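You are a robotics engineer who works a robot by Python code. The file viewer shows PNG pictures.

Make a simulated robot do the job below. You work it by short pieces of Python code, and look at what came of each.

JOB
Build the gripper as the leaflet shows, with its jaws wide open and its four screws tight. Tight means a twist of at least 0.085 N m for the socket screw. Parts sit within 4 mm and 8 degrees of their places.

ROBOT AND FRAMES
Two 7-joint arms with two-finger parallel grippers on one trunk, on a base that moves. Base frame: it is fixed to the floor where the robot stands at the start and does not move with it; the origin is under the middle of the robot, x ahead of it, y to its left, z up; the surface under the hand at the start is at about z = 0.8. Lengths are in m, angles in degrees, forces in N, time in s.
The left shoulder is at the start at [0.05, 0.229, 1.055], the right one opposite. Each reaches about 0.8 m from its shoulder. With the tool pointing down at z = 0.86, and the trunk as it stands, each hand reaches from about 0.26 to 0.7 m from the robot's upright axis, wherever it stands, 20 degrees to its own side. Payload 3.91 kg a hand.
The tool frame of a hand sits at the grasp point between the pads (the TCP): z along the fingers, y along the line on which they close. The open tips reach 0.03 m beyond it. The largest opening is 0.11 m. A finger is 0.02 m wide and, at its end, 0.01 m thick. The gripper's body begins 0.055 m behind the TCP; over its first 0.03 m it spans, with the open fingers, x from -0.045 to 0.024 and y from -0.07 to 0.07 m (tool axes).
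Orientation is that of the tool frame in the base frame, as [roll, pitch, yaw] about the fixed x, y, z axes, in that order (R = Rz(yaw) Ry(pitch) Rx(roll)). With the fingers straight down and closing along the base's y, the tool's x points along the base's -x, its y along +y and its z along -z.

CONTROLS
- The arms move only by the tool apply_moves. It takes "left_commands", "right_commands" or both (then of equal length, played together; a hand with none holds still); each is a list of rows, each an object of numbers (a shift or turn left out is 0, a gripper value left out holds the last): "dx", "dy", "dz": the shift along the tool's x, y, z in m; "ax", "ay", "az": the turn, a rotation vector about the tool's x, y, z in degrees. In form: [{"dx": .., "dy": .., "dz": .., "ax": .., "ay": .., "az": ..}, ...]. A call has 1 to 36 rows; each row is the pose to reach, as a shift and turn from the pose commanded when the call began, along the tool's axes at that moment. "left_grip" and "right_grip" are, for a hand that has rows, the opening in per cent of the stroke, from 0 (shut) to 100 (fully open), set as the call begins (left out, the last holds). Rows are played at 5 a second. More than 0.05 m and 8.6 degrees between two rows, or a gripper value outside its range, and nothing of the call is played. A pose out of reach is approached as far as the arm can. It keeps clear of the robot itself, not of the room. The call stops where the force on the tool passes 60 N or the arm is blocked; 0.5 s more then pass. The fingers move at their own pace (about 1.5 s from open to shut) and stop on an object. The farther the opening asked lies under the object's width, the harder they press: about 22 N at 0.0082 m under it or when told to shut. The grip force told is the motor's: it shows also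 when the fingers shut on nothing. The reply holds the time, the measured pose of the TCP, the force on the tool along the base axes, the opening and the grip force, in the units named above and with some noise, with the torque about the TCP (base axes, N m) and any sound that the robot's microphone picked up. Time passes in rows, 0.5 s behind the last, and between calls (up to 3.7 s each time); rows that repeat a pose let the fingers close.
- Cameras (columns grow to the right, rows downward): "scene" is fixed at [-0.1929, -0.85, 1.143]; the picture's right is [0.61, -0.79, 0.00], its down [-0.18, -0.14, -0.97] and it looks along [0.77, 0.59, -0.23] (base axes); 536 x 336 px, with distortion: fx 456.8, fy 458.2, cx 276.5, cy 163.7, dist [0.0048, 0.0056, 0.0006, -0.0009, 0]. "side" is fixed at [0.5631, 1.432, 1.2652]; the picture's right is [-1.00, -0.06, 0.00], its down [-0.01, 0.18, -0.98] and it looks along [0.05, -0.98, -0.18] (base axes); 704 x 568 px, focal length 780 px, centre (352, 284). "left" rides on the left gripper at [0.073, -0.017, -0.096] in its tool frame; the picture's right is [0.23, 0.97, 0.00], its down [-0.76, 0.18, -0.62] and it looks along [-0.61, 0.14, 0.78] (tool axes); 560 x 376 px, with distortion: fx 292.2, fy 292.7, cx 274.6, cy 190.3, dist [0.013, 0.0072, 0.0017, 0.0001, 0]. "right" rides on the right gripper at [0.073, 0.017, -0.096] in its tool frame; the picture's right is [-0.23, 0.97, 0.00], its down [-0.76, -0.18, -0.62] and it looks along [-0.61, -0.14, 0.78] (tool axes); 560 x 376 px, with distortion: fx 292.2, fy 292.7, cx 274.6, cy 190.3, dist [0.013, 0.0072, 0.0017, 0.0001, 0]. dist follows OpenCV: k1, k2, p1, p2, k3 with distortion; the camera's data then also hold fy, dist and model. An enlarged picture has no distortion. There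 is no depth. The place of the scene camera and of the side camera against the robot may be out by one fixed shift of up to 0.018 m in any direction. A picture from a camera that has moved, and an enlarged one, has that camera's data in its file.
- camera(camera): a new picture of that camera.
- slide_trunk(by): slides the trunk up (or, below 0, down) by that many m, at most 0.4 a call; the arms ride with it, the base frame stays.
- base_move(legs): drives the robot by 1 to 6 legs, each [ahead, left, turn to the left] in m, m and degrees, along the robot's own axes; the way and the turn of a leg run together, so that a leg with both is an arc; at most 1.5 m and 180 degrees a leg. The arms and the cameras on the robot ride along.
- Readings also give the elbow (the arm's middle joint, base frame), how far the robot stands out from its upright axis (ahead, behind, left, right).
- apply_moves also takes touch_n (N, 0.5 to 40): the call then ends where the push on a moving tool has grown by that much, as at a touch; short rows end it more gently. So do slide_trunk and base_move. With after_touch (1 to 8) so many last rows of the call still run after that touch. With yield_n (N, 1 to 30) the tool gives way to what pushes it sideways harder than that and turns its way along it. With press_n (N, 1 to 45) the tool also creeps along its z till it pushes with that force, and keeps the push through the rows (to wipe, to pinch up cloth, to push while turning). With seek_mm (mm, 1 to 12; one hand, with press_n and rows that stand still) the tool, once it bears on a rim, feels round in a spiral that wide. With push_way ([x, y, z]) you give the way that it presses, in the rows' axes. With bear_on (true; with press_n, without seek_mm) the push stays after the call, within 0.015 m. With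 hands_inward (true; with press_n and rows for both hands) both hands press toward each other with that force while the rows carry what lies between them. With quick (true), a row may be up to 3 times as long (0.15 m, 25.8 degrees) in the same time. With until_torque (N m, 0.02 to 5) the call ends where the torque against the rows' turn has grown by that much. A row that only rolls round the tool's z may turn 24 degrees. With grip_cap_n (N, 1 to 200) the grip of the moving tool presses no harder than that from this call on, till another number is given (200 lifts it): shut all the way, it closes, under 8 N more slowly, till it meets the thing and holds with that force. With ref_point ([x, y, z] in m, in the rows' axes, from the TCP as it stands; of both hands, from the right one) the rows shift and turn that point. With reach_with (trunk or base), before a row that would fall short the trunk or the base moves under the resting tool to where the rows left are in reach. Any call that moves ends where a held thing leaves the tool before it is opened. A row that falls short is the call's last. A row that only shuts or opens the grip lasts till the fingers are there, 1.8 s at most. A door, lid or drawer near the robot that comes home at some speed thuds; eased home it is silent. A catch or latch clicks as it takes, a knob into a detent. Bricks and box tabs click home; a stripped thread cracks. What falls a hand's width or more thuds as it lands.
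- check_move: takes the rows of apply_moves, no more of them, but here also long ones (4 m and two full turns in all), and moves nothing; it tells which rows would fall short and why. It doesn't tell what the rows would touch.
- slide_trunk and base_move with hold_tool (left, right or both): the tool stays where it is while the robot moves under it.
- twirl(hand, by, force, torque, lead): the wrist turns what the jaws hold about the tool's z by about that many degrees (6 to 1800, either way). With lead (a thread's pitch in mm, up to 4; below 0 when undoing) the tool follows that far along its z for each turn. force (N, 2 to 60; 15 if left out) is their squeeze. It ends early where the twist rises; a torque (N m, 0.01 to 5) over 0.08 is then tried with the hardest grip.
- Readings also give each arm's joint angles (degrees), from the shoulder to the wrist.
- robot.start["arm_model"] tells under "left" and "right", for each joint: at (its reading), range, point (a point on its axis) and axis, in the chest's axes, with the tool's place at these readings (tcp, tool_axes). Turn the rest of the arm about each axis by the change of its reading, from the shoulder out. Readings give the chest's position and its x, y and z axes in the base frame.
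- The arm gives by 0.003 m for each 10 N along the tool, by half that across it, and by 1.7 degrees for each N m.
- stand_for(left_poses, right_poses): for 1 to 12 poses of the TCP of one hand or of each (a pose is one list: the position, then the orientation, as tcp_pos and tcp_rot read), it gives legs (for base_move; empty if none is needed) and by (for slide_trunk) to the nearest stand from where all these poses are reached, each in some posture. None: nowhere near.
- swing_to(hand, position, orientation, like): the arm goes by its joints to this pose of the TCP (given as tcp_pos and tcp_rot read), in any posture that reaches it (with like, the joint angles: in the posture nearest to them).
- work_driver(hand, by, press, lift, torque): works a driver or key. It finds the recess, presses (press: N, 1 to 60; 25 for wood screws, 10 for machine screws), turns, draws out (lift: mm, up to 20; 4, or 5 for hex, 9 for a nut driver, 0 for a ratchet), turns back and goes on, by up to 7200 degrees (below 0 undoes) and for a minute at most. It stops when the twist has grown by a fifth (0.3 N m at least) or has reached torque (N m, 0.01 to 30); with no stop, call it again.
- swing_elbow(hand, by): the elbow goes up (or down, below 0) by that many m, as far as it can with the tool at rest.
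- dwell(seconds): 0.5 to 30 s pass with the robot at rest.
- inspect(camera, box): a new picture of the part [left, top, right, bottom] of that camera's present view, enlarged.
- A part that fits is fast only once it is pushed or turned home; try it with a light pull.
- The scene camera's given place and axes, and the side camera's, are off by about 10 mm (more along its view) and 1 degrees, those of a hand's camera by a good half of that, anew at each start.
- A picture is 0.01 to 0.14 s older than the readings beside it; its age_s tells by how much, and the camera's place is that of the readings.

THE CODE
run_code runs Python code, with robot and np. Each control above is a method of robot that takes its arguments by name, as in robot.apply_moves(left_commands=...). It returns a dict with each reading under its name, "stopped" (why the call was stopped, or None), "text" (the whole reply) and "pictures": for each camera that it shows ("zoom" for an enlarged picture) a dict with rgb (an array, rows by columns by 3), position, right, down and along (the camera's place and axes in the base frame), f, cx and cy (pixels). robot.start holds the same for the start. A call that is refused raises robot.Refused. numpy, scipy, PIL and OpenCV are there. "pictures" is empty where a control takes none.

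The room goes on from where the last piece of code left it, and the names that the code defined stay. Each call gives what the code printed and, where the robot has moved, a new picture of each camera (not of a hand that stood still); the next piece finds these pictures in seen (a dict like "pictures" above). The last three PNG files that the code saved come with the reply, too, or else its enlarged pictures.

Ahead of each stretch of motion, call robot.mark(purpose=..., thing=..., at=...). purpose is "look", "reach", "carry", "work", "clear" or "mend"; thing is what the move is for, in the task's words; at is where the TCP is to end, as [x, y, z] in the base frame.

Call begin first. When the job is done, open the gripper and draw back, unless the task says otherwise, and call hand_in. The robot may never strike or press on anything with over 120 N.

Request:
begin()

```text
The code runs in /workdir/runs/start0.
clock: 0.0
left_tcp_pos: [0.4869, 0.2193, 1.0458]
left_tcp_rot: [-180.0, 0.0, 180.0]
left_wrist_force: [0.1, -0.1, 0.2]
left_ft_torque: [-0.03, -0.02, -0.01]
left_width: 0.11
left_gripper_force: 0.0
left_joint angles: [100.2, 39.4, -71.6, 86.2, -83.1, 115.2, -130.3]
left_elbow: [0.2948, 0.41, 1.1063]
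right_tcp_pos: [0.3968, -0.1275, 1.0253]
right_tcp_rot: [-180.0, 0.1, -180.0]
right_wrist_force: [0.1, -1.2, 0.7]
right_ft_torque: [-0.01, -0.01, 0.01]
right_width: 0.1098
right_gripper_force: 0.0
right_joint angles: [94.4, 33.8, -64.7, 107.0, -77.4, 115.2, -103.1]
right_elbow: [0.3146, -0.3867, 1.0854]
trunk travel left (down, up): [-0.275, 0.228]
robot x, y, heading: [0.0042, -0.0023, -0.0]
stands out: [0.535, 0.295, 0.482, 0.454]
chest position: [0.0012, -0.0005, 1.0557]
chest axes: [[1.0, 0.0, 0.0], [0.0, 1.0, 0.0], [0.0, 0.0, 1.0]]
at 0 s; pictures: scene, right, left, side
```

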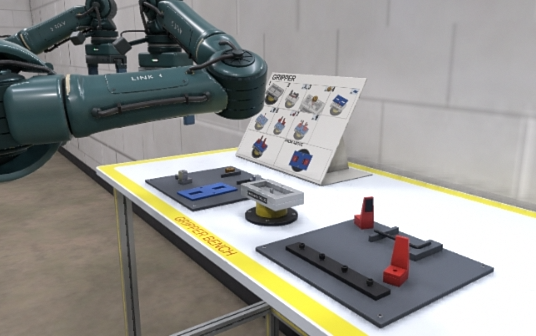

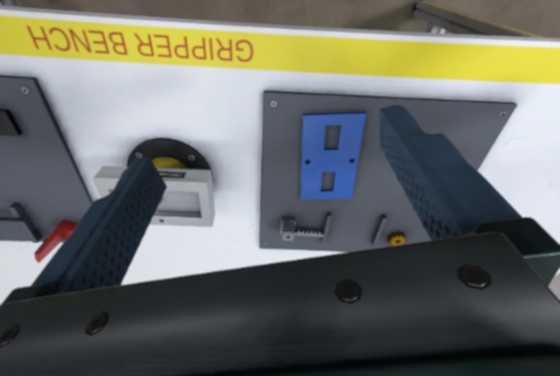

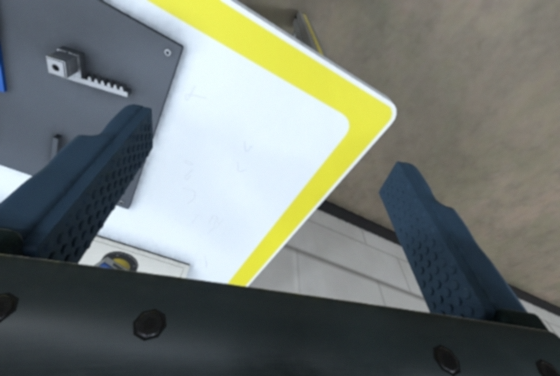

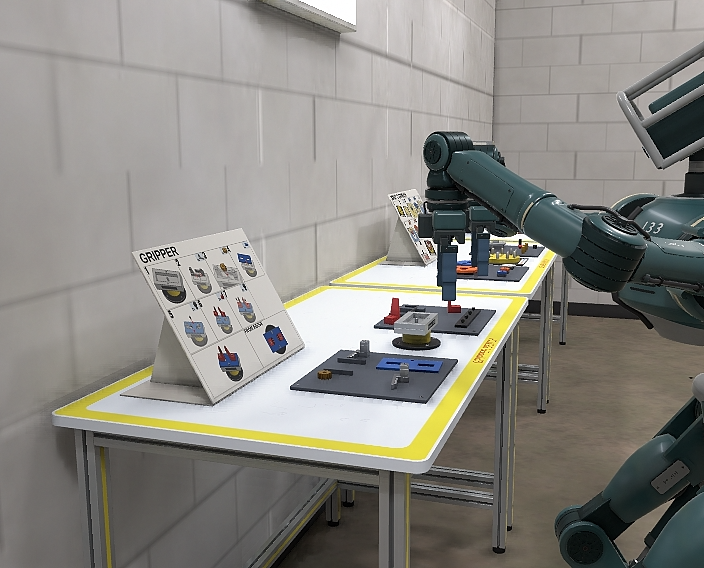

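```python
from PIL import Image
import os
def sv(r,name,key='zoom'):
    p=r['pictures'][key]
    Image.fromarray(p['rgb']).save(name)
    return p
r=robot.inspect(camera='scene',box=[230,65,370,190]); p=sv(r,'a.png'); print(r['text'], p['rgb'].shape)
r=robot.inspect(camera='side',box=[125,220,315,410]); p=sv(r,'b.png'); print(p['rgb'].shape)
print(robot.start.keys()); print(robot.start['arm_model'])
print({k:(v if k!='rgb' else v.shape) for k,v in p.items()})
```

```text
2.66 times; it has an f, cx and cy of its own (332, 536, 3)
(568, 704, 3)
dict_keys(['stopped', 'text', 'clock', 'left_tcp_pos', 'left_tcp_rot', 'left_wrist_force', 'left_ft_torque', 'left_width', 'left_gripper_force', 'left_joint angles', 'left_elbow', 'right_tcp_pos', 'right_tcp_rot', 'right_wrist_force', 'right_ft_torque', 'right_width', 'right_gripper_force', 'right_joint angles', 'right_elbow', 'trunk travel left (down, up)', 'robot x, y, heading', 'stands out', 'chest position', 'chest axes', 'pictures', 'arm_model'])
{'left': {'at': [100.21, 39.43, -71.63, 86.22, -83.06, 115.16, -130.34], 'range': [[-66.0, 170.0], [-23.0, 147.0], [-147.0, 147.0], [2.0, 144.0], [-164.0, 164.0], [-115.0, 115.0], [-172.0, 172.0]], 'point': [[0.05, 0.1646, 0.0], [0.05, 0.229, 0.0], [0.1207, 0.2881, 0.0127], [0.2964, 0.4112, 0.0508], [0.3672, 0.3586, 0.0938], [0.4867, 0.218, 0.1805], [0.4867, 0.218, 0.1255]], 'axis': [[0.0, -1.0, 0.0], [-0.1773, 0.0, 0.9842], [-0.7602, -0.6351, -0.1369], [0.3652, -0.2435, -0.8985], [-0.5862, 0.6896, -0.4252], [0.762, 0.6476, -0.0001], [0.0001, 0.0001, 1.0]], 'slides': [False, False, False, False, False, False, False], 'tcp': [0.4867, 0.2179, -0.0095], 'tool_axes': [[-1.0, -0.0004, 0.0001], [-0.0004, 1.0, -0.0001], [-0.0001, -0.0001, -1.0]]}, 'right': {'at': [94.43, 33.79, -64.73, 107.04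, -77.39, 115.16, -103.09], 'range': [[-66.0, 170.0], [-23.0, 147.0], [-147.0, 147.0], [2.0, 144.0], [-164.0, 164.0], [-115.0, 115.0], [-172.0, 172.0]], 'point': [[0.05, -0.1646, 0.0], [0.05, -0.229, 0.0], [0.1271, -0.2807, 0.006], [0.3162, -0.3864, 0.0292], [0.3545, -0.308, 0.074], [0.3963, -0.1281, 0.1607], [0.3963, -0.1281, 0.1057]], 'axis': [[0.0, -1.0, 0.0], [0.0772, 0.0, -0.997], [0.8286, -0.5561, 0.0642], [-0.3066, -0.3548, 0.8833], [0.205, 0.8815, 0.4253], [-0.974, 0.2265, 0.0001], [0.0, 0.0001, -1.0]], 'slides': [False, False, False, False, False, False, False], 'tcp': [0.3963, -0.1281, -0.0293], 'tool_axes': [[-1.0, 0.0, 0.0], [0.0, 1.0, 0.0001], [0.0, 0.0001, -1.0]]}}
{'position': array([0.5631, 1.432 , 1.2652]), 'right': array([-0.9985, -0.0554,  0.    ]), 'down': array([-0.0098,  0.1772, -0.9841]), 'along': array([ 0.0545, -0.9826, -0.1774]), 'f': 2332.6, 'cx': 746.6, 'cy': 191.3, 'age_s': 0.02, 'rgb': (568, 704, 3)}
at 0 s; pictures: a.png, b.png
```

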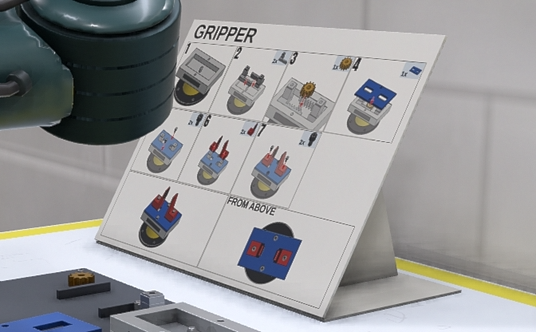

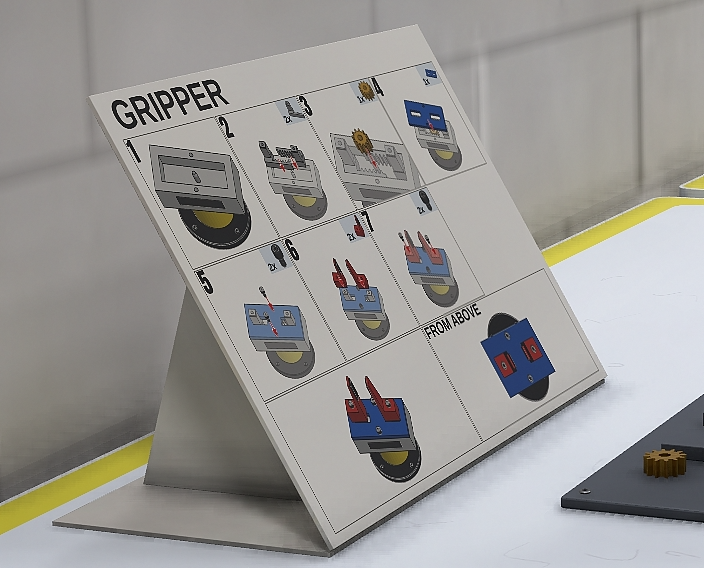

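```python
def zoom(cam,box,name=None,up=1):
    r=robot.inspect(camera=cam,box=box); p=r['pictures']['zoom']
    if name:
        im=Image.fromarray(p['rgb'])
        if up!=1: im=im.resize((int(im.width*up),int(im.height*up)),Image.LANCZOS)
        im.save(name)
    return p
zoom('side',[140,250,220,314],'a.png',1.5)
zoom('side',[190,238,270,302],'b.png',1.5)
zoom('side',[175,288,265,352],'c.png',1.5)
```

```text
at 0 s; pictures: a.png, b.png, c.png
```

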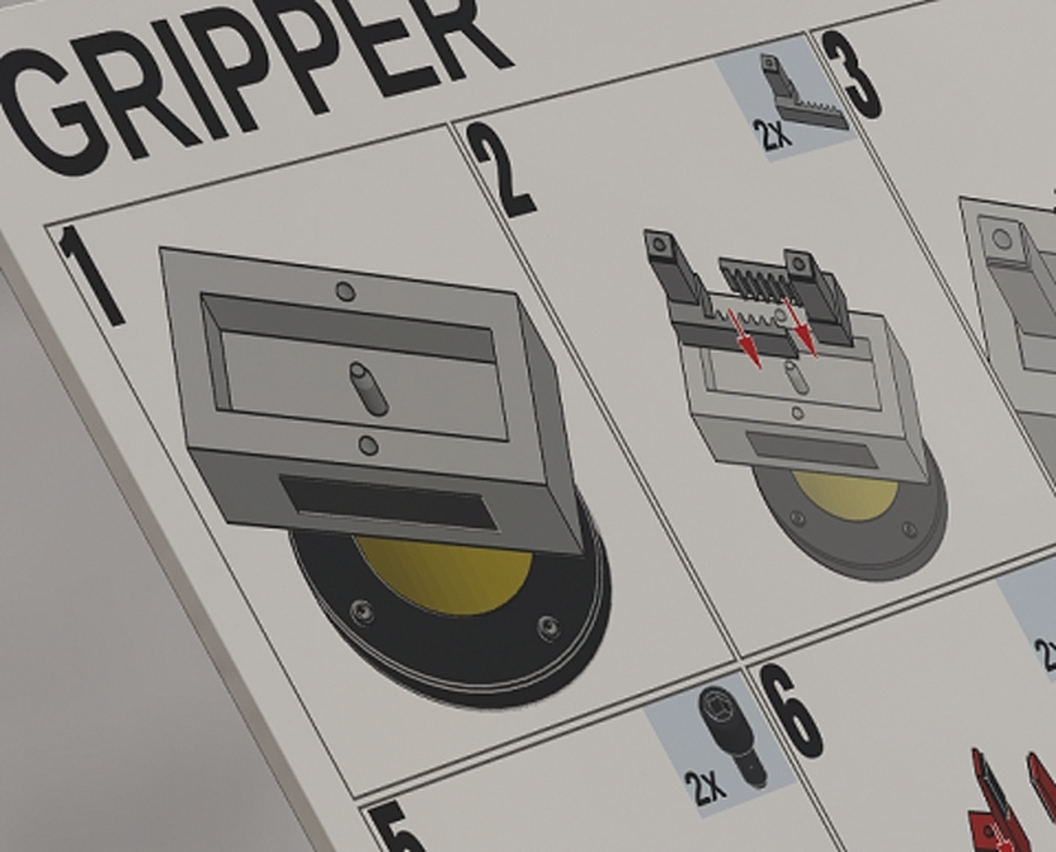

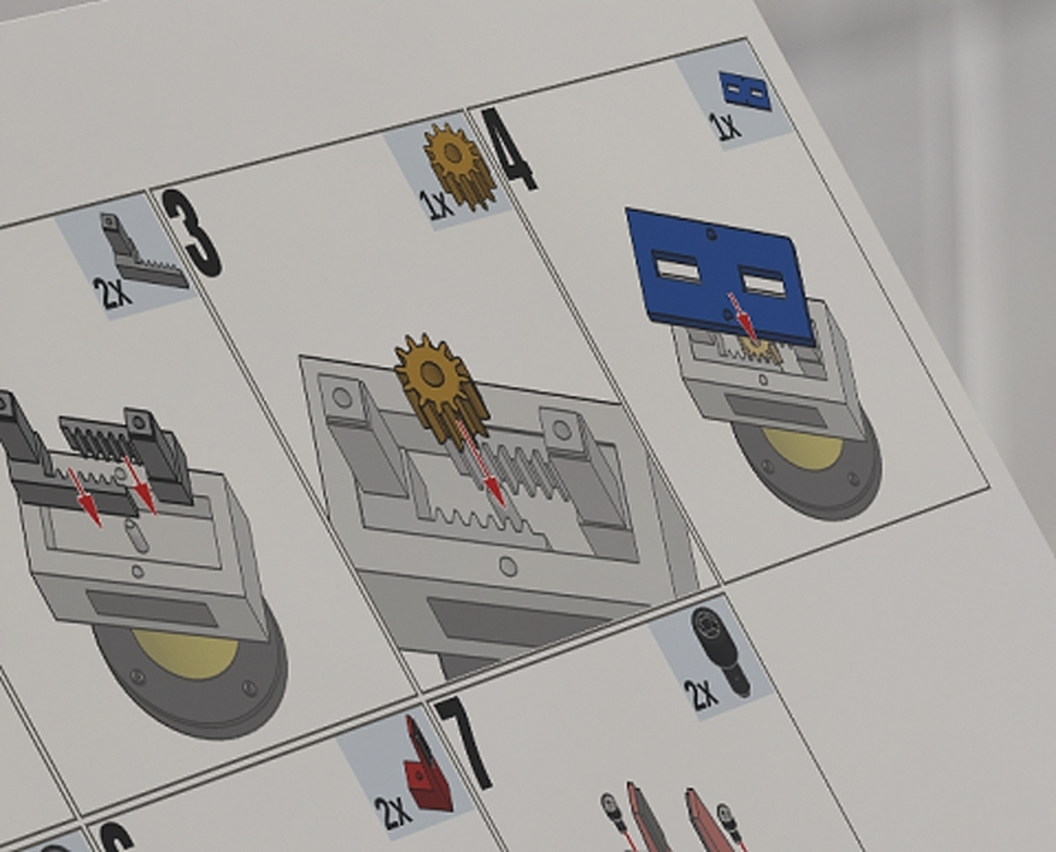

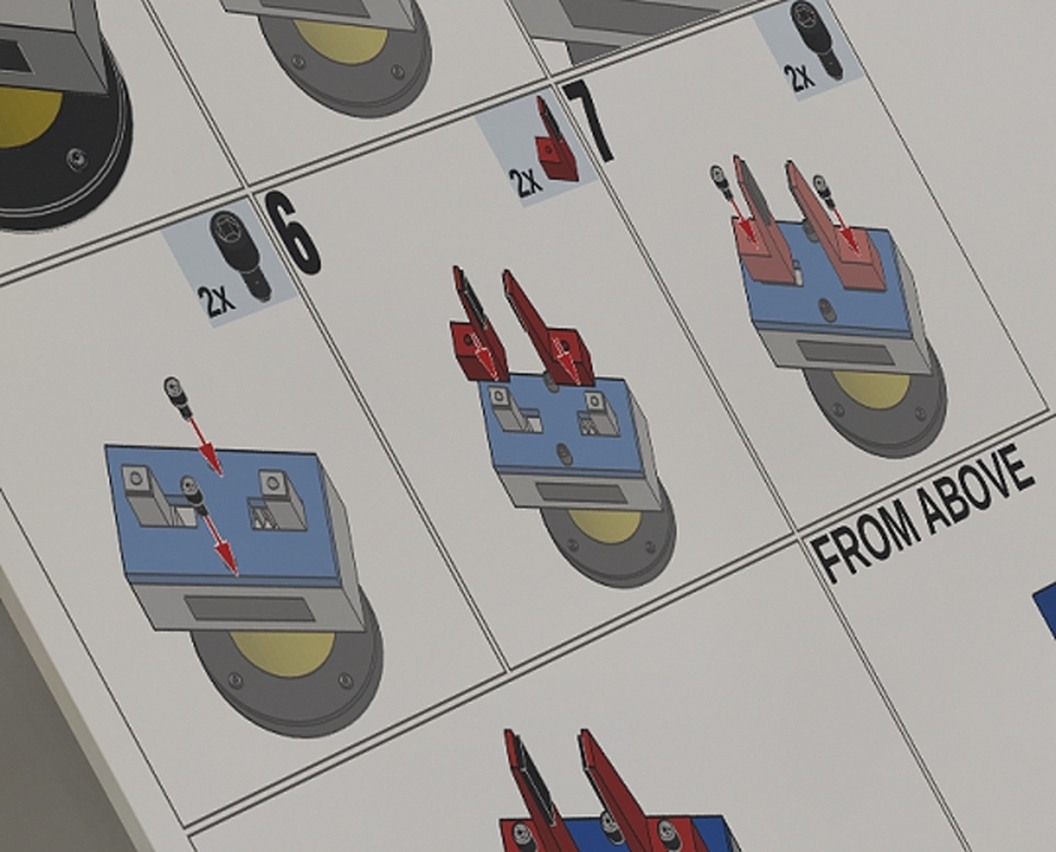

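```python
zoom('scene',[258,78,318,118],'a.png',2)
zoom('scene',[298,78,358,118],'b.png',2)
zoom('scene',[250,108,325,148],'c.png',2)
```

```text
at 0 s; pictures: a.png, b.png, c.png
```

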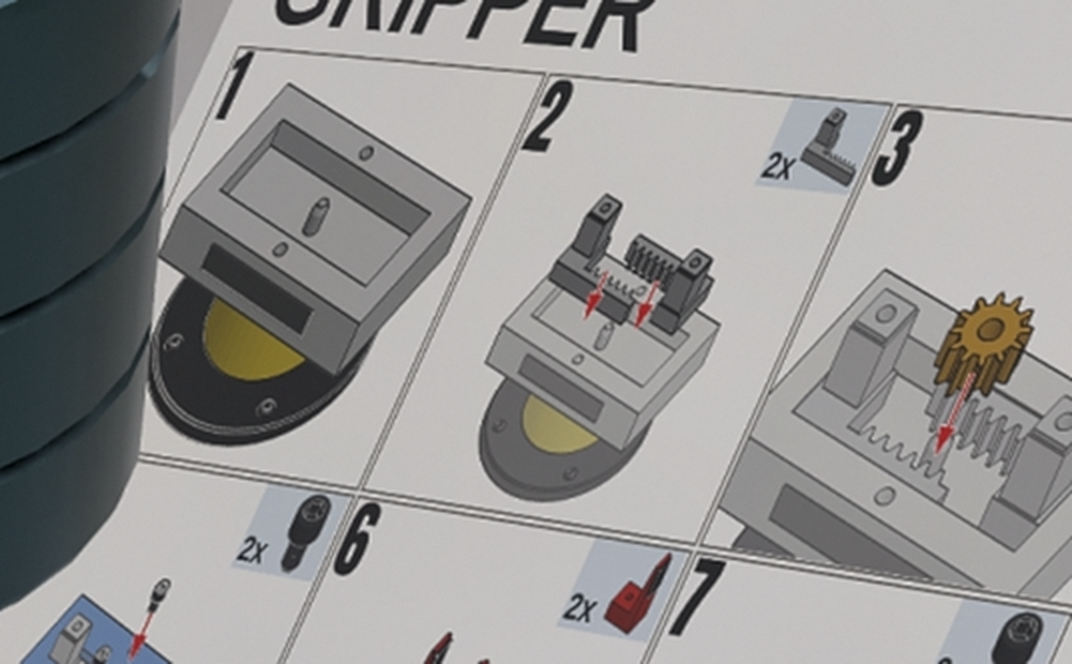

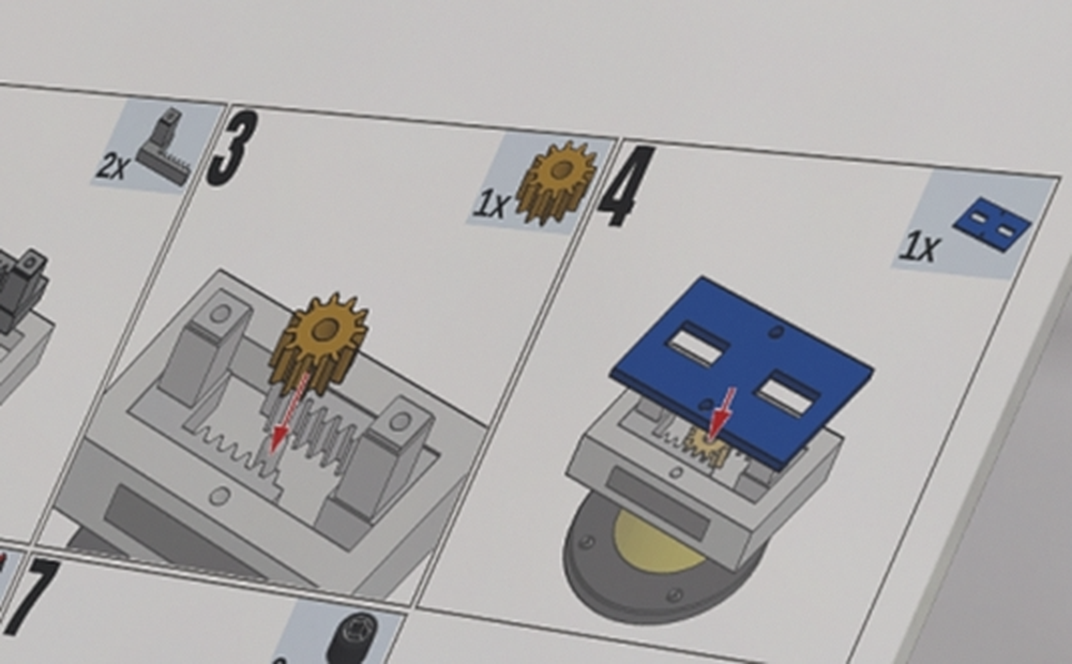

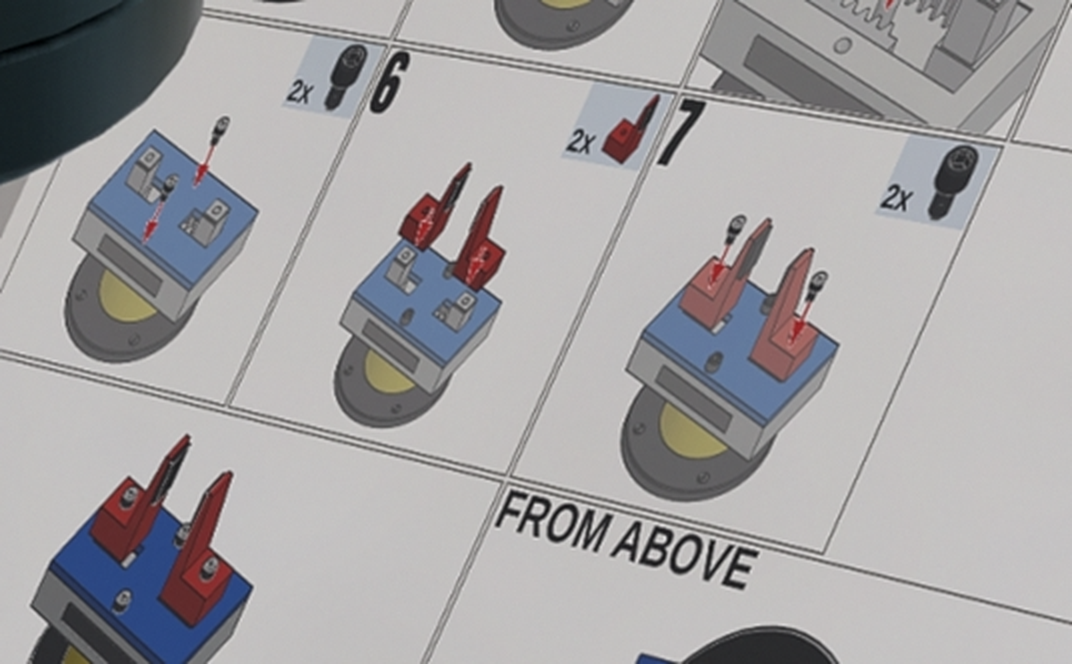

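```python
zoom('scene',[245,135,320,180],'a.png',2)
zoom('side',[205,318,300,386],'b.png',1.5)
zoom('scene',[250,185,500,330],'c.png',2)
```

```text
at 0 s; pictures: a.png, b.png, c.png
```

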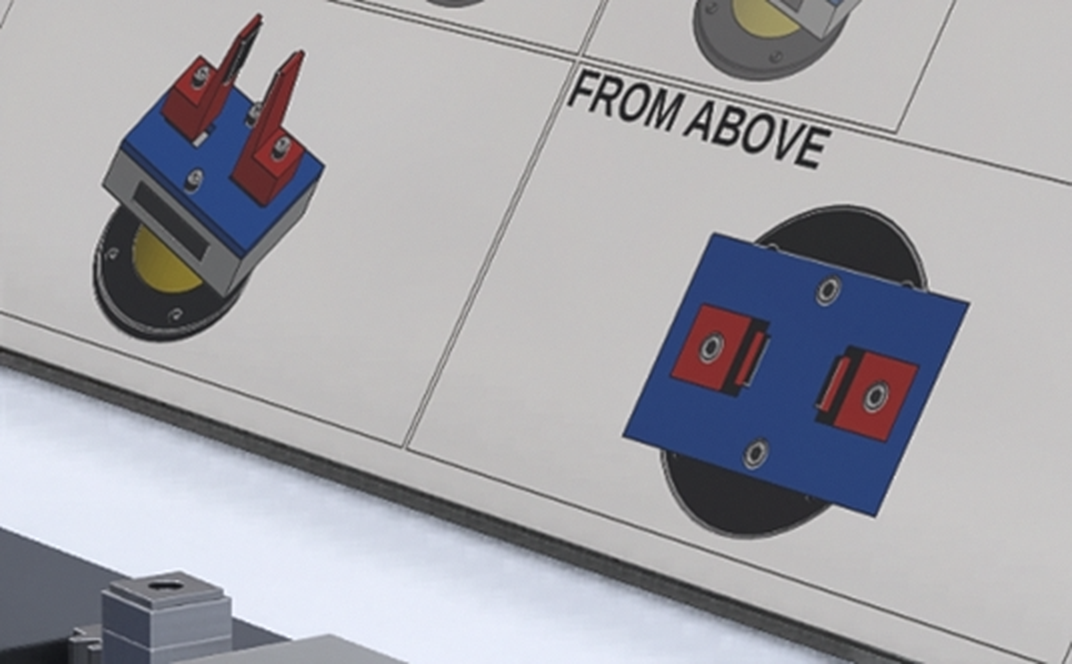

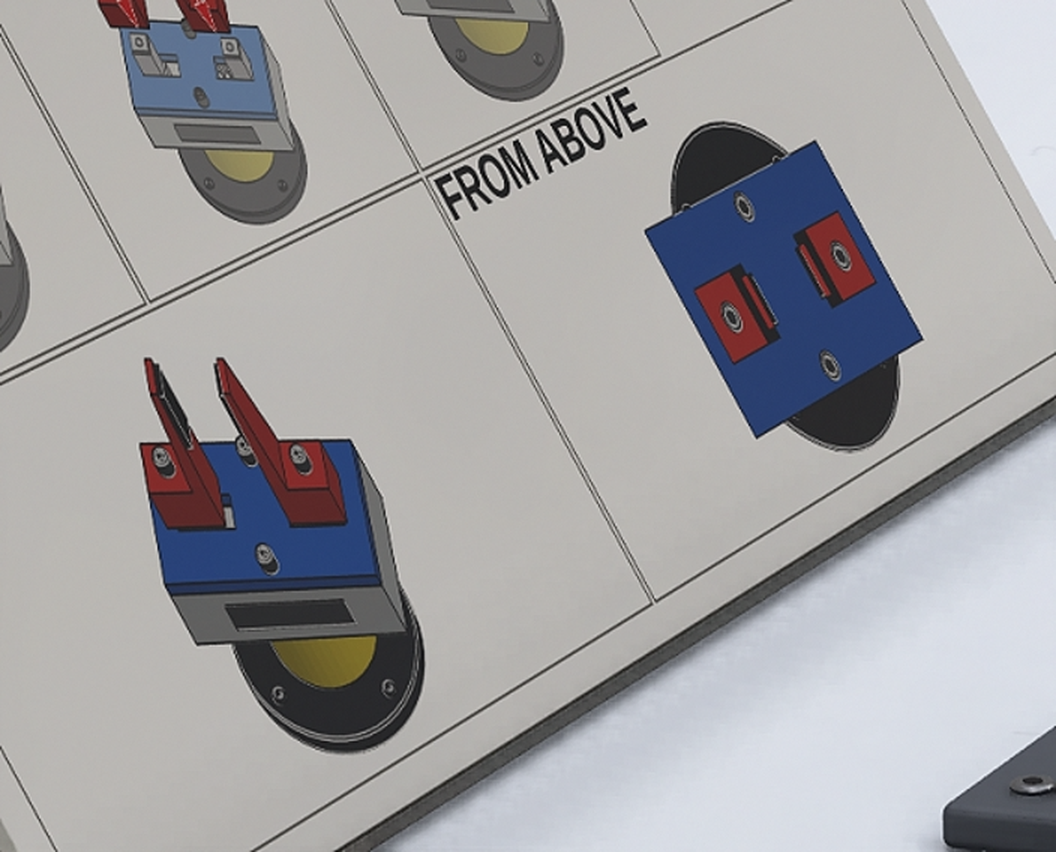

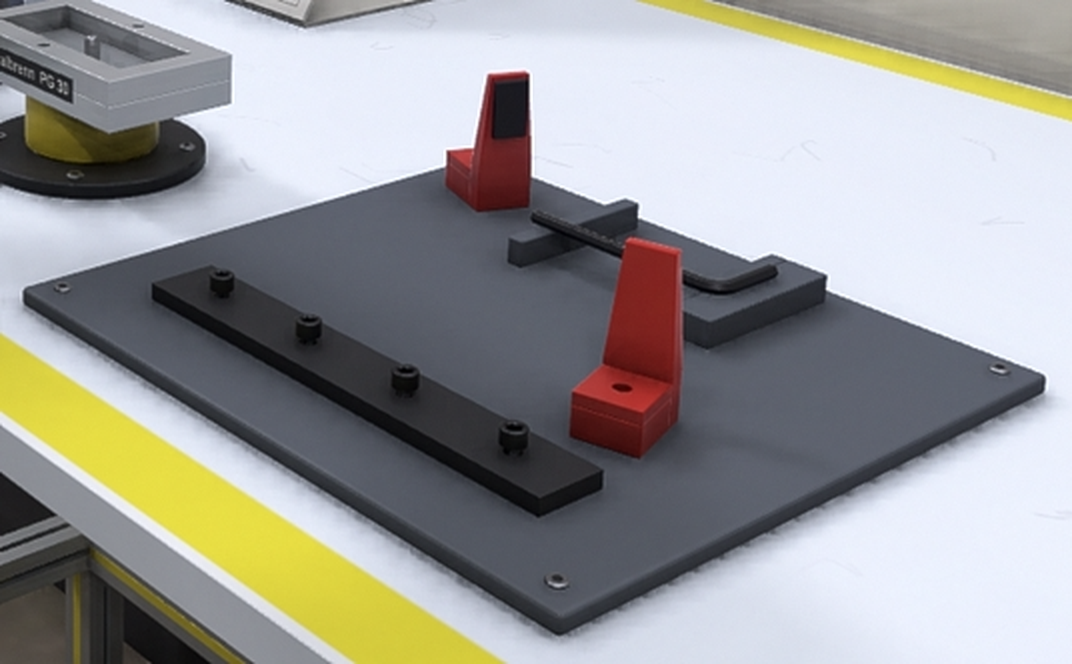

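```python
zoom('scene',[140,150,310,235],'a.png',2)
zoom('side',[285,325,465,410],'b.png',1.6)
zoom('side',[365,285,505,355],'c.png',1.6)
```

```text
at 0 s; pictures: a.png, b.png, c.png
```

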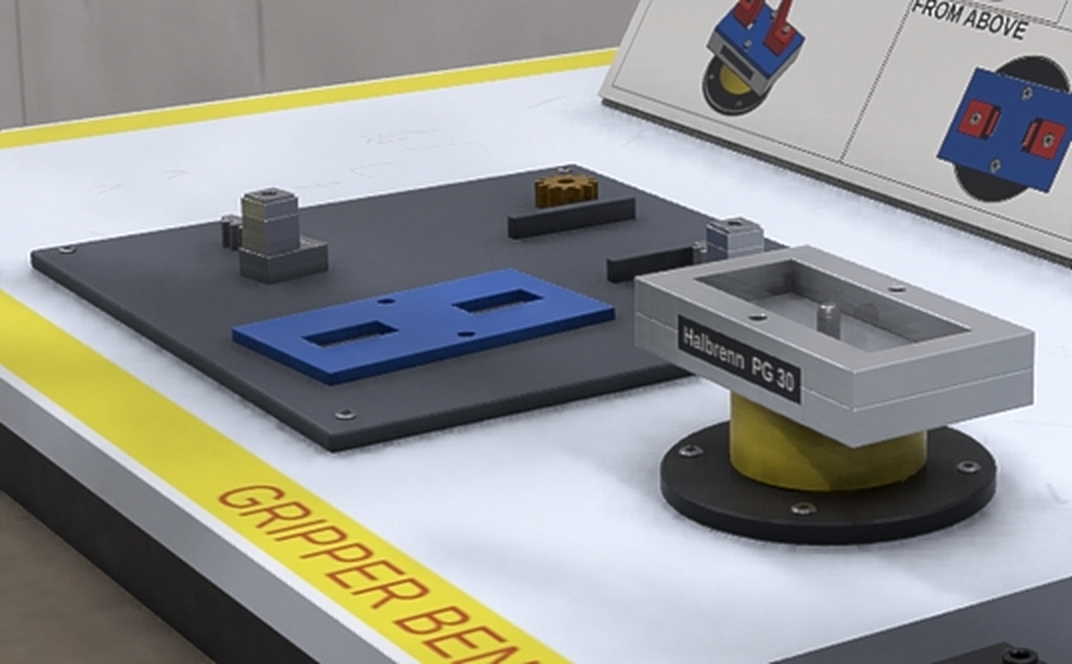

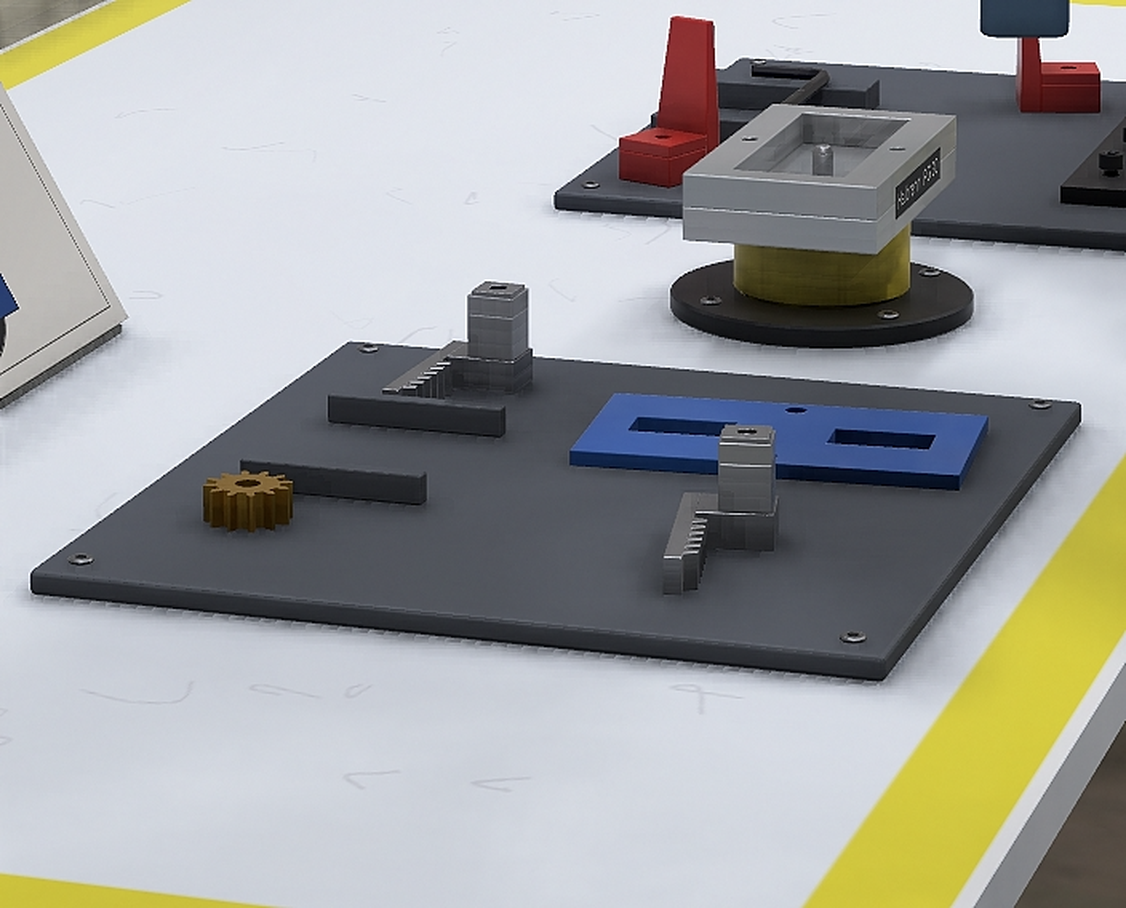

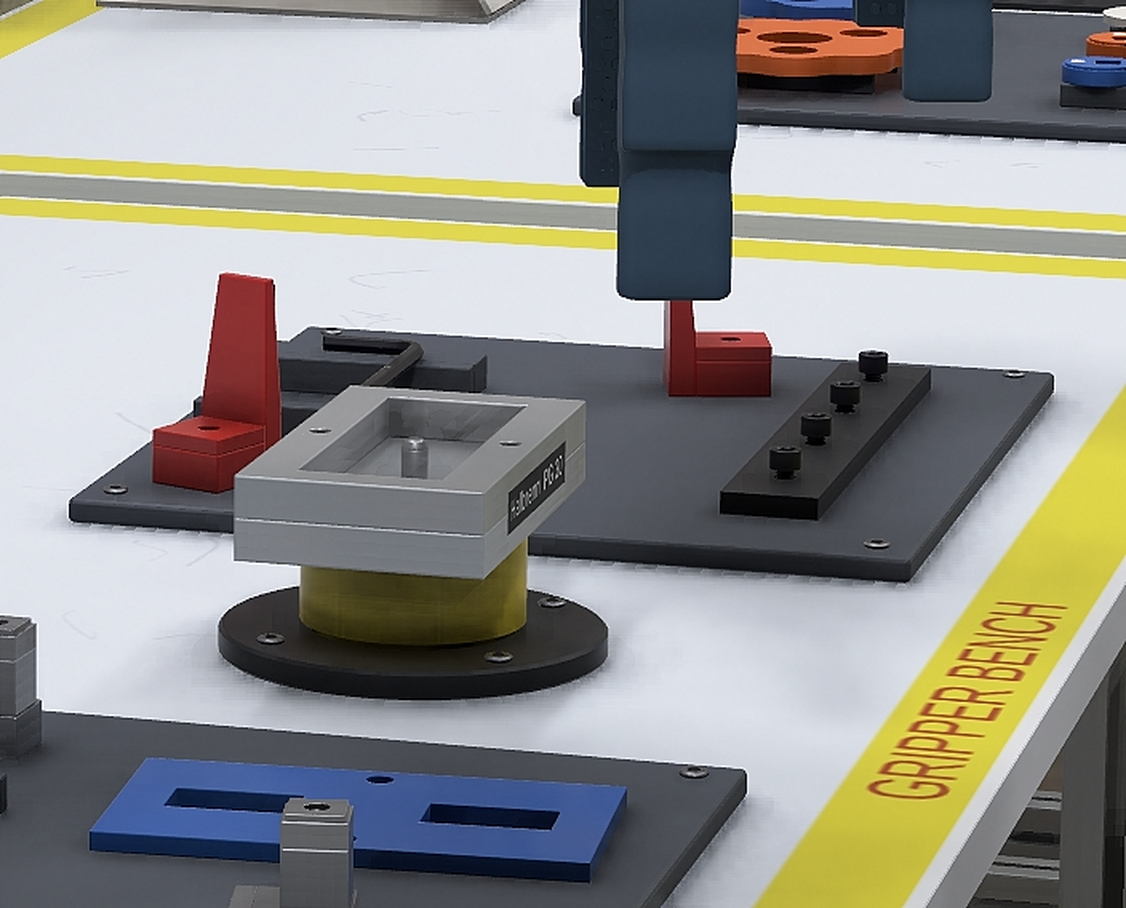

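```python
Z={}
Z['r1']=zoom('right',[80,130,230,235],'a.png',2)
Z['r2']=zoom('right',[250,85,440,260],'b.png',2)
Z['l1']=zoom('left',[0,20,200,220],'c.png',2)
for k,p in Z.items(): print(k,{a:(b if a!='rgb' else b.shape) for a,b in p.items()})
for k,p in robot.start['pictures'].items(): print(k,{a:(b if a!='rgb' else b.shape) for a,b in p.items()})
```

```text
r1 {'position': array([ 0.3233, -0.1115,  1.1195]), 'right': array([2.276e-01, 9.737e-01, 1.000e-04]), 'down': array([ 0.7618, -0.1781,  0.6229]), 'along': array([ 0.6066, -0.1416, -0.7823]), 'f': 1046.5, 'cx': 705.9, 'cy': 215.7, 'age_s': 0.027, 'rgb': (375, 560, 3)}
r2 {'position': array([ 0.3233, -0.1115,  1.1195]), 'right': array([2.276e-01, 9.737e-01, 1.000e-04]), 'down': array([ 0.7618, -0.1781,  0.6229]), 'along': array([ 0.6066, -0.1416, -0.7823]), 'f': 628.4, 'cx': 129.4, 'cy': 226.0, 'age_s': 0.027, 'rgb': (375, 560, 3)}
l1 {'position': array([0.4135, 0.2001, 1.141 ]), 'right': array([-0.2267,  0.974 ,  0.    ]), 'down': array([0.7617, 0.1772, 0.6232]), 'along': array([ 0.607 ,  0.1413, -0.782 ]), 'f': 550.9, 'cx': 533.9, 'cy': 319.5, 'age_s': 0.037, 'rgb': (375, 560, 3)}
scene {'position': array([-0.1929, -0.85  ,  1.143 ]), 'right': array([ 0.6079, -0.794 ,  0.    ]), 'down': array([-0.1829, -0.14  , -0.9731]), 'along': array([ 0.7727,  0.5915, -0.2303]), 'f': 456.8, 'cx': 276.5, 'cy': 163.7, 'fy': 458.2, 'dist': array([ 0.0048,  0.0056,  0.0006, -0.0009,  0.    ]), 'model': 'radial', 'age_s': 0.02, 'rgb': (336, 536, 3)}
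right {'position': array([ 0.3233, -0.1115,  1.1195]), 'right': array([2.276e-01, 9.737e-01, 1.000e-04]), 'down': array([ 0.7618, -0.1781,  0.6229]), 'along': array([ 0.6066, -0.1416, -0.7823]), 'f': 292.2, 'cx': 274.6, 'cy': 190.3, 'fy': 292.7, 'dist': array([0.013 , 0.0072, 0.0017, 0.0001, 0.    ]), 'model': 'radial', 'age_s': 0.027, 'rgb': (376, 560, 3)}
left {'position': array([0.4135, 0.2001, 1.141 ]), 'right': array([-0.2267,  0.974 ,  0.    ]), 'down': array([0.7617, 0.1772, 0.6232]), 'along': array([ 0.607 ,  0.1413, -0.782 ]), 'f': 292.2, 'cx': 274.6, 'cy': 190.3, 'fy': 292.7, 'dist': array([0.013 , 0.0072, 0.0017, 0.0001, 0.    ]), 'model': 'radial', 'age_s': 0.037, 'rgb': (376, 560, 3)}
side {'position': array([0.5631, 1.432 , 1.2652]), 'right': array([-0.9985, -0.0554,  0.    ]), 'down': array([-0.0098,  0.1772, -0.9841]), 'along': array([ 0.0545, -0.9826, -0.1774]), 'f': 780.3, 'cx': 352.0, 'cy': 284.0, 'age_s': 0.02, 'rgb': (568, 704, 3)}
at 0 s; pictures: a.png, b.png, c.png
```

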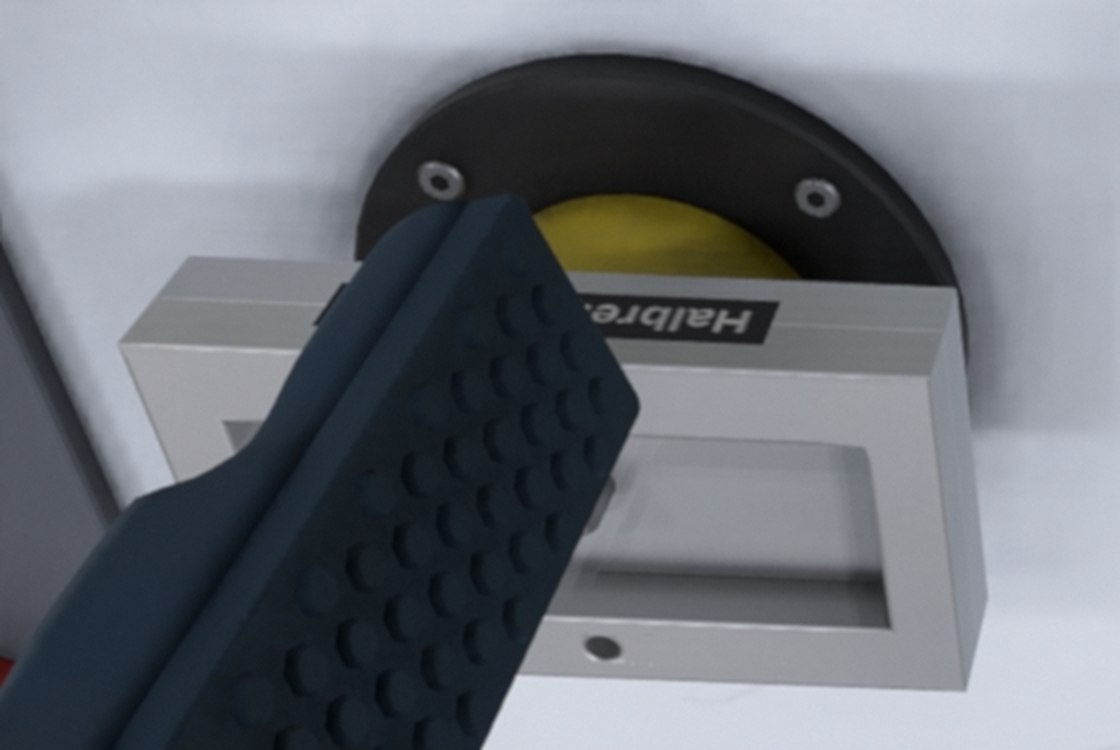

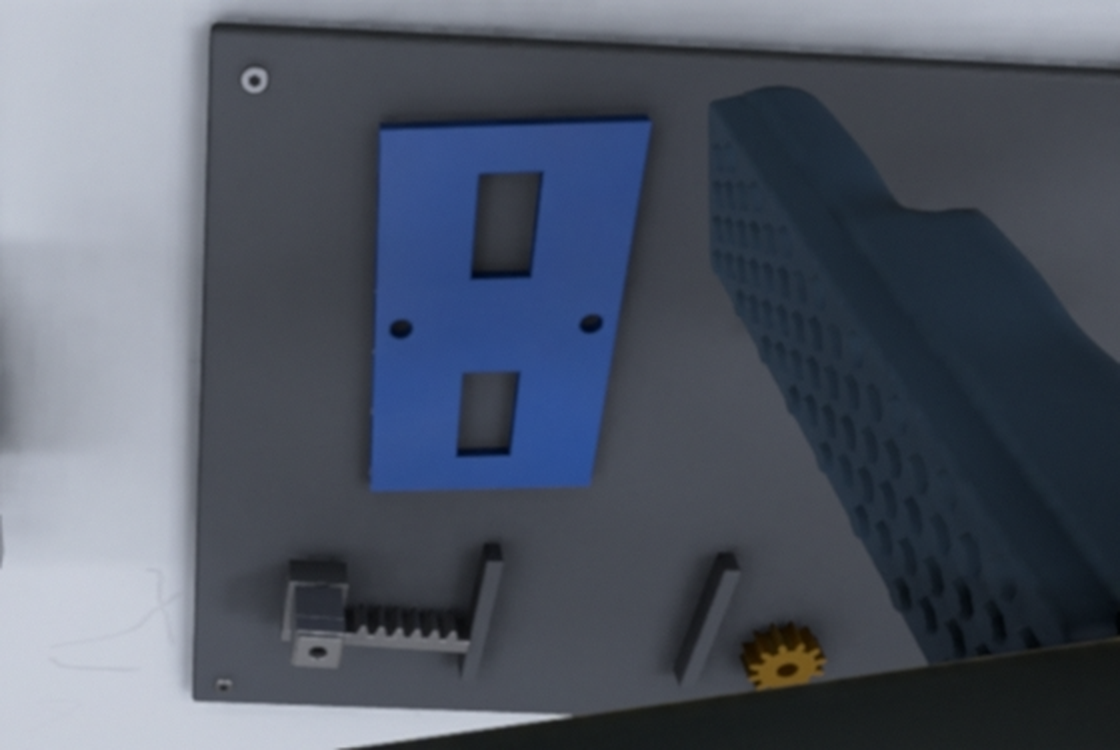

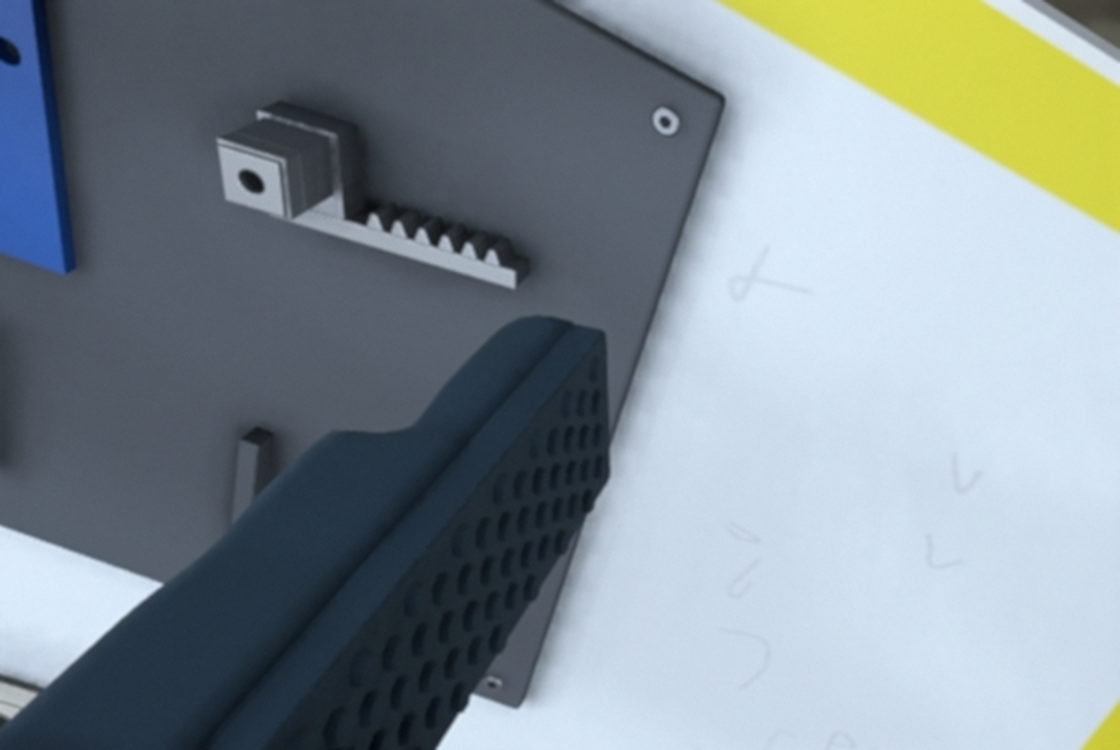

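```python
for i in range(4):
    r=robot.camera(camera='right'); p=r['pictures']['right']; print(r.keys() if i==0 else '', p['position'],p['along'],p['right'])
print(r['text'])
print([a for a in dir(robot) if not a.startswith('_')])
import time
```

```text
dict_keys(['stopped', 'text', 'taken', 'pictures']) [ 0.3233 -0.1115  1.1195] [ 0.6066 -0.1416 -0.7823] [2.276e-01 9.737e-01 1.000e-04]
 [ 0.3233 -0.1115  1.1195] [ 0.6066 -0.1416 -0.7823] [2.276e-01 9.737e-01 1.000e-04]
 [ 0.3233 -0.1115  1.1195] [ 0.6066 -0.1416 -0.7823] [2.276e-01 9.737e-01 1.000e-04]
 [ 0.3233 -0.1115  1.1195] [ 0.6066 -0.1416 -0.7823] [2.276e-01 9.737e-01 1.000e-04]
taken
['Refused', 'start']
at 0 s; pictures: none, as the robot has not moved
```

```python
lib = r'''
import numpy as np, cv2
from PIL import Image, ImageDraw
from scipy.spatial.transform import Rotation as Rot
from scipy.optimize import least_squares
CAL={c:np.zeros(6) for c in ['scene','side','left','right']}
def campose(p,cal=None):
    c=(cal or CAL)[p['cam']]
    R0=np.array([p['right'],p['down'],p['along']],float).T
    u,s,vt=np.linalg.svd(R0); R0=u@vt
    return np.array(p['position'])+R0@c[3:], R0@Rot.from_rotvec(c[:3]).as_matrix()
def proj(p,X,cal=None):
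    t,R=campose(p,cal); Xc=(np.atleast_2d(X)-t)@R
    x=Xc[:,0]/Xc[:,2]; y=Xc[:,1]/Xc[:,2]
    if 'dist' in p:
        k1,k2,p1,p2,k3=p['dist']; r2=x*x+y*y; g=1+k1*r2+k2*r2*r2+k3*r2**3
        x,y=x*g+2*p1*x*y+p2*(r2+2*x*x), y*g+p1*(r2+2*y*y)+2*p2*x*y
    o=np.stack([p['f']*x+p['cx'],p.get('fy',p['f'])*y+p['cy']],1)
    return o[0] if np.ndim(X)==1 else o
def ray(p,uv,cal=None):
    t,R=campose(p,cal)
    if 'dist' in p:
        K=np.array([[p['f'],0,p['cx']],[0,p['fy'],p['cy']],[0,0,1.]])
        x,y=cv2.undistortPoints(np.array([[uv]],float),K,np.array(p['dist']))[0,0]
    else: x,y=(uv[0]-p['cx'])/p['f'],(uv[1]-p['cy'])/p['f']
    d=R@np.array([x,y,1.]); return t,d/np.linalg.norm(d)
def onz(p,uv,z):
    t,d=ray(p,uv); return t+d*(z-t[2])/d[2]
def tri(obs):
    A=np.zeros((3,3));b=np.zeros(3)
    for p,uv in obs:
        t,d=ray(p,uv); M=np.eye(3)-np.outer(d,d); A+=M; b+=M@t
    return np.linalg.solve(A,b)
def U(uv,up): return ((np.array(uv,float)+0.5)/up-0.5)
'''
exec(lib)
def zoom(cam,box,name=None,up=1):
    r=robot.inspect(camera=cam,box=[int(round(b)) for b in box]); p=dict(r['pictures']['zoom']); p['cam']=cam
    if name:
        im=Image.fromarray(p['rgb'])
        if up!=1: im=im.resize((int(im.width*up),int(im.height*up)),Image.LANCZOS)
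        im.save(name)
    return p
Z['r1']['cam']='right';Z['r2']['cam']='right';Z['l1']['cam']='left'
Z['sA']=zoom('scene',[140,150,310,235]);Z['sC']=zoom('scene',[250,185,500,330])
Z['dB']=zoom('side',[285,325,465,410]);Z['dC']=zoom('side',[365,285,505,355])
OBS=[]
def add(k,up,**d):
    for n,uv in d.items(): OBS.append((k,n,U(uv,up)))
add('sA',2,Lmm=(345,414),Lmp=(67,249),Lpp=(565,168),Hmp=(635,276),Hmm=(854,374),Hpm=(1034,333),Hpp=(808,245),hm=(758,317),hp=(897,289),Cmp=(233,328),Cmm=(331,373),Cpm=(613,307),Cpp=(510,268),cp=(386,301),cm=(466,334),rA=(270,193),rB=(735,223),pin=(566,181),Fmp=(690,452),Fmm=(803,509),Fpm=(967,466),axle=(828,304))
add('dB',1.6,Lpp=(81,559),Lmp=(853,637),Lmm=(1040,405),Lpm=(368,348),Cpp=(570,450),Cmp=(961,473),Cmm=(988,416),Cpm=(613,393),cm=(796,409),rA=(746,431),rB=(497,287),pin=(248,483))
add('dC',1.6,Hpp=(235,476),Hmp=(484,493),Hmm=(586,401),Hpm=(349,386),hp=(319,430),hm=(510,443),axle=(415,440),Fpp=(270,638),Fmp=(498,657),Fmm=(551,602),Rpp=(115,489),Rmp=(876,544),Rmm=(1013,374),Rpm=(331,331),s1=(785,452),s2=(816,418),s3=(845,386),s4=(873,355),j1=(208,427),j2=(731,339))
add('sC',2,Rmp=(62,287),Rmm=(556,580),Rpm=(999,369),s1=(222,274),s2=(308,319),s3=(405,370),s4=(513,427),j2=(622,387))
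add('r1',2,Hmm=(121,344),Hmp=(930,376),Hpp=(966,690),hp=(602,647),Fmm=(441,180),Fmp=(817,198))
add('r2',2,Lmm=(254,80),Lpm=(224,685),Cmm=(381,128),Cmp=(651,121),Cpp=(591,486),Cpm=(371,491),cm=(401,328),cp=(591,323),rB=(318,652),pin=(787,669))
add('l1',2,Lmp=(665,121),Lpp=(492,683),rA=(251,181),cp=(8,50),Cpp=(66,273))
SAMEZ=[['Lmm','Lmp','Lpp','Lpm','Rmm','Rmp','Rpm','Rpp'],['Hmm','Hmp','Hpp','Hpm','hm','hp'],['Cmm','Cmp','Cpp','Cpm','cm','cp'],['s1','s2','s3','s4'],['rA','rB'],['j1','j2'],['Fmm','Fmp','Fpm','Fpp']]
def bundle(verbose=True):
    global P
    names=sorted({n for _,n,_ in OBS}); cams=list(CAL)
    X0=[]
    for n in names:
        o=[(Z[k],uv) for k,m,uv in OBS if m==n]
        X0.append(tri(o) if len(o)>1 else onz(*o[0],0.81))
    x0=np.r_[np.concatenate([CAL[c] for c in cams]),np.ravel(X0)]
    def res(x):
        cal={c:x[6*i:6*i+6] for i,c in enumerate(cams)}; X=dict(zip(names,x[24:].reshape(-1,3)))
        r=[(proj(Z[k],X[n],cal)-uv)/0.8 for k,n,uv in OBS]
        for c in cams:
            s=(np.radians(0.7),0.008) if c in('scene','side') else (np.radians(0.4),0.0035)
            r.append(cal[c][:3]/s[0]); r.append(cal[c][3:]/s[1])
        for g in SAMEZ:
            z=np.array([X[n][2] for n in g if n in X]); r.append((z-z.mean())/0.0002)
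        return np.concatenate(r)
    s=least_squares(res,x0,x_scale=0.001,loss='soft_l1')
    for i,c in enumerate(cams): CAL[c]=s.x[6*i:6*i+6]
    P=dict(zip(names,s.x[24:].reshape(-1,3)))
    if verbose:
        for c in cams: print(c,np.degrees(CAL[c][:3]).round(2),(CAL[c][3:]*1000).round(1))
        e=[(np.linalg.norm(proj(Z[k],P[n])-uv),k,n) for k,n,uv in OBS]; print('worst',sorted(e)[::-1][:6],'mean',np.mean([a[0] for a in e]))
        for n in names: print(n,(P[n]*1000).round(1))
bundle()
```

```text
scene [-0.39 -0.4  -0.33] [6.2 7.  3.2]
side [0.21 0.25 0.31] [-6.2 15.4  0.4]
left [-0.03 -0.14 -0.25] [-1.2 -0.3 -0.2]
right [-0.46 -0.11 -0.09] [ 1.2 -0.  -7.2]
worst [(np.float64(1.075796911556969), 'sA', 'Hmm'), (np.float64(0.9902642354695065), 'dB', 'Cmp'), (np.float64(0.9141372537610583), 'sA', 'Cpm'), (np.float64(0.8111395075150268), 'sA', 'Lmm'), (np.float64(0.7660334340982251), 'sA', 'Hpm'), (np.float64(0.7653144075466342), 'r2', 'Cmm')] mean 0.33398757729032225
Cmm [ 463.2 -111.2  817.6]
Cmp [476.4 -42.9 817.7]
Cpm [ 585.3 -134.9  817.6]
Cpp [598.5 -66.1 817.6]
Fmm [ 471.2 -319.8  813.5]
Fmp [ 489.4 -257.2  813.5]
Fpm [ 534.5 -337.   813.5]
Fpp [ 552.1 -276.1  813.5]
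Hmm [ 461.  -347.3  866.5]
Hmp [ 495.  -228.1  866.6]
Hpm [ 528.5 -366.5  866.5]
Hpp [ 562.3 -247.7  866.5]
Lmm [ 444.2 -140.4  813.4]
Lmp [515.2 106.5 813.4]
Lpm [ 671.3 -205.9  813.4]
Lpp [742.2  41.1 813.5]
Rmm [ 300.3 -640.8  813.4]
Rmp [ 371.3 -394.1  813.5]
Rpm [ 527.2 -706.9  813.4]
Rpp [ 598.4 -460.8  813.4]
axle [ 511.5 -297.1  866. ]
cm [ 525.5 -115.9  817.6]
cp [536.1 -61.7 817.6]
hm [ 485.2 -289.9  866.6]
hp [ 538.1 -305.4  866.6]
j1 [ 569.7 -476.4  829.8]
j2 [ 396.6 -617.7  829.8]
pin [695.9  -4.3 824. ]
rA [544.1  12.1 846.6]
rB [ 624.9 -161.6  846.6]
s1 [ 393.2 -455.6  828. ]
s2 [ 379.2 -503.7  828. ]
s3 [ 365.4 -552.1  828. ]
s4 [ 351.5 -600.2  828. ]
at 0 s; pictures: 024_zoom.png, 025_zoom.png, 026_zoom.png
```

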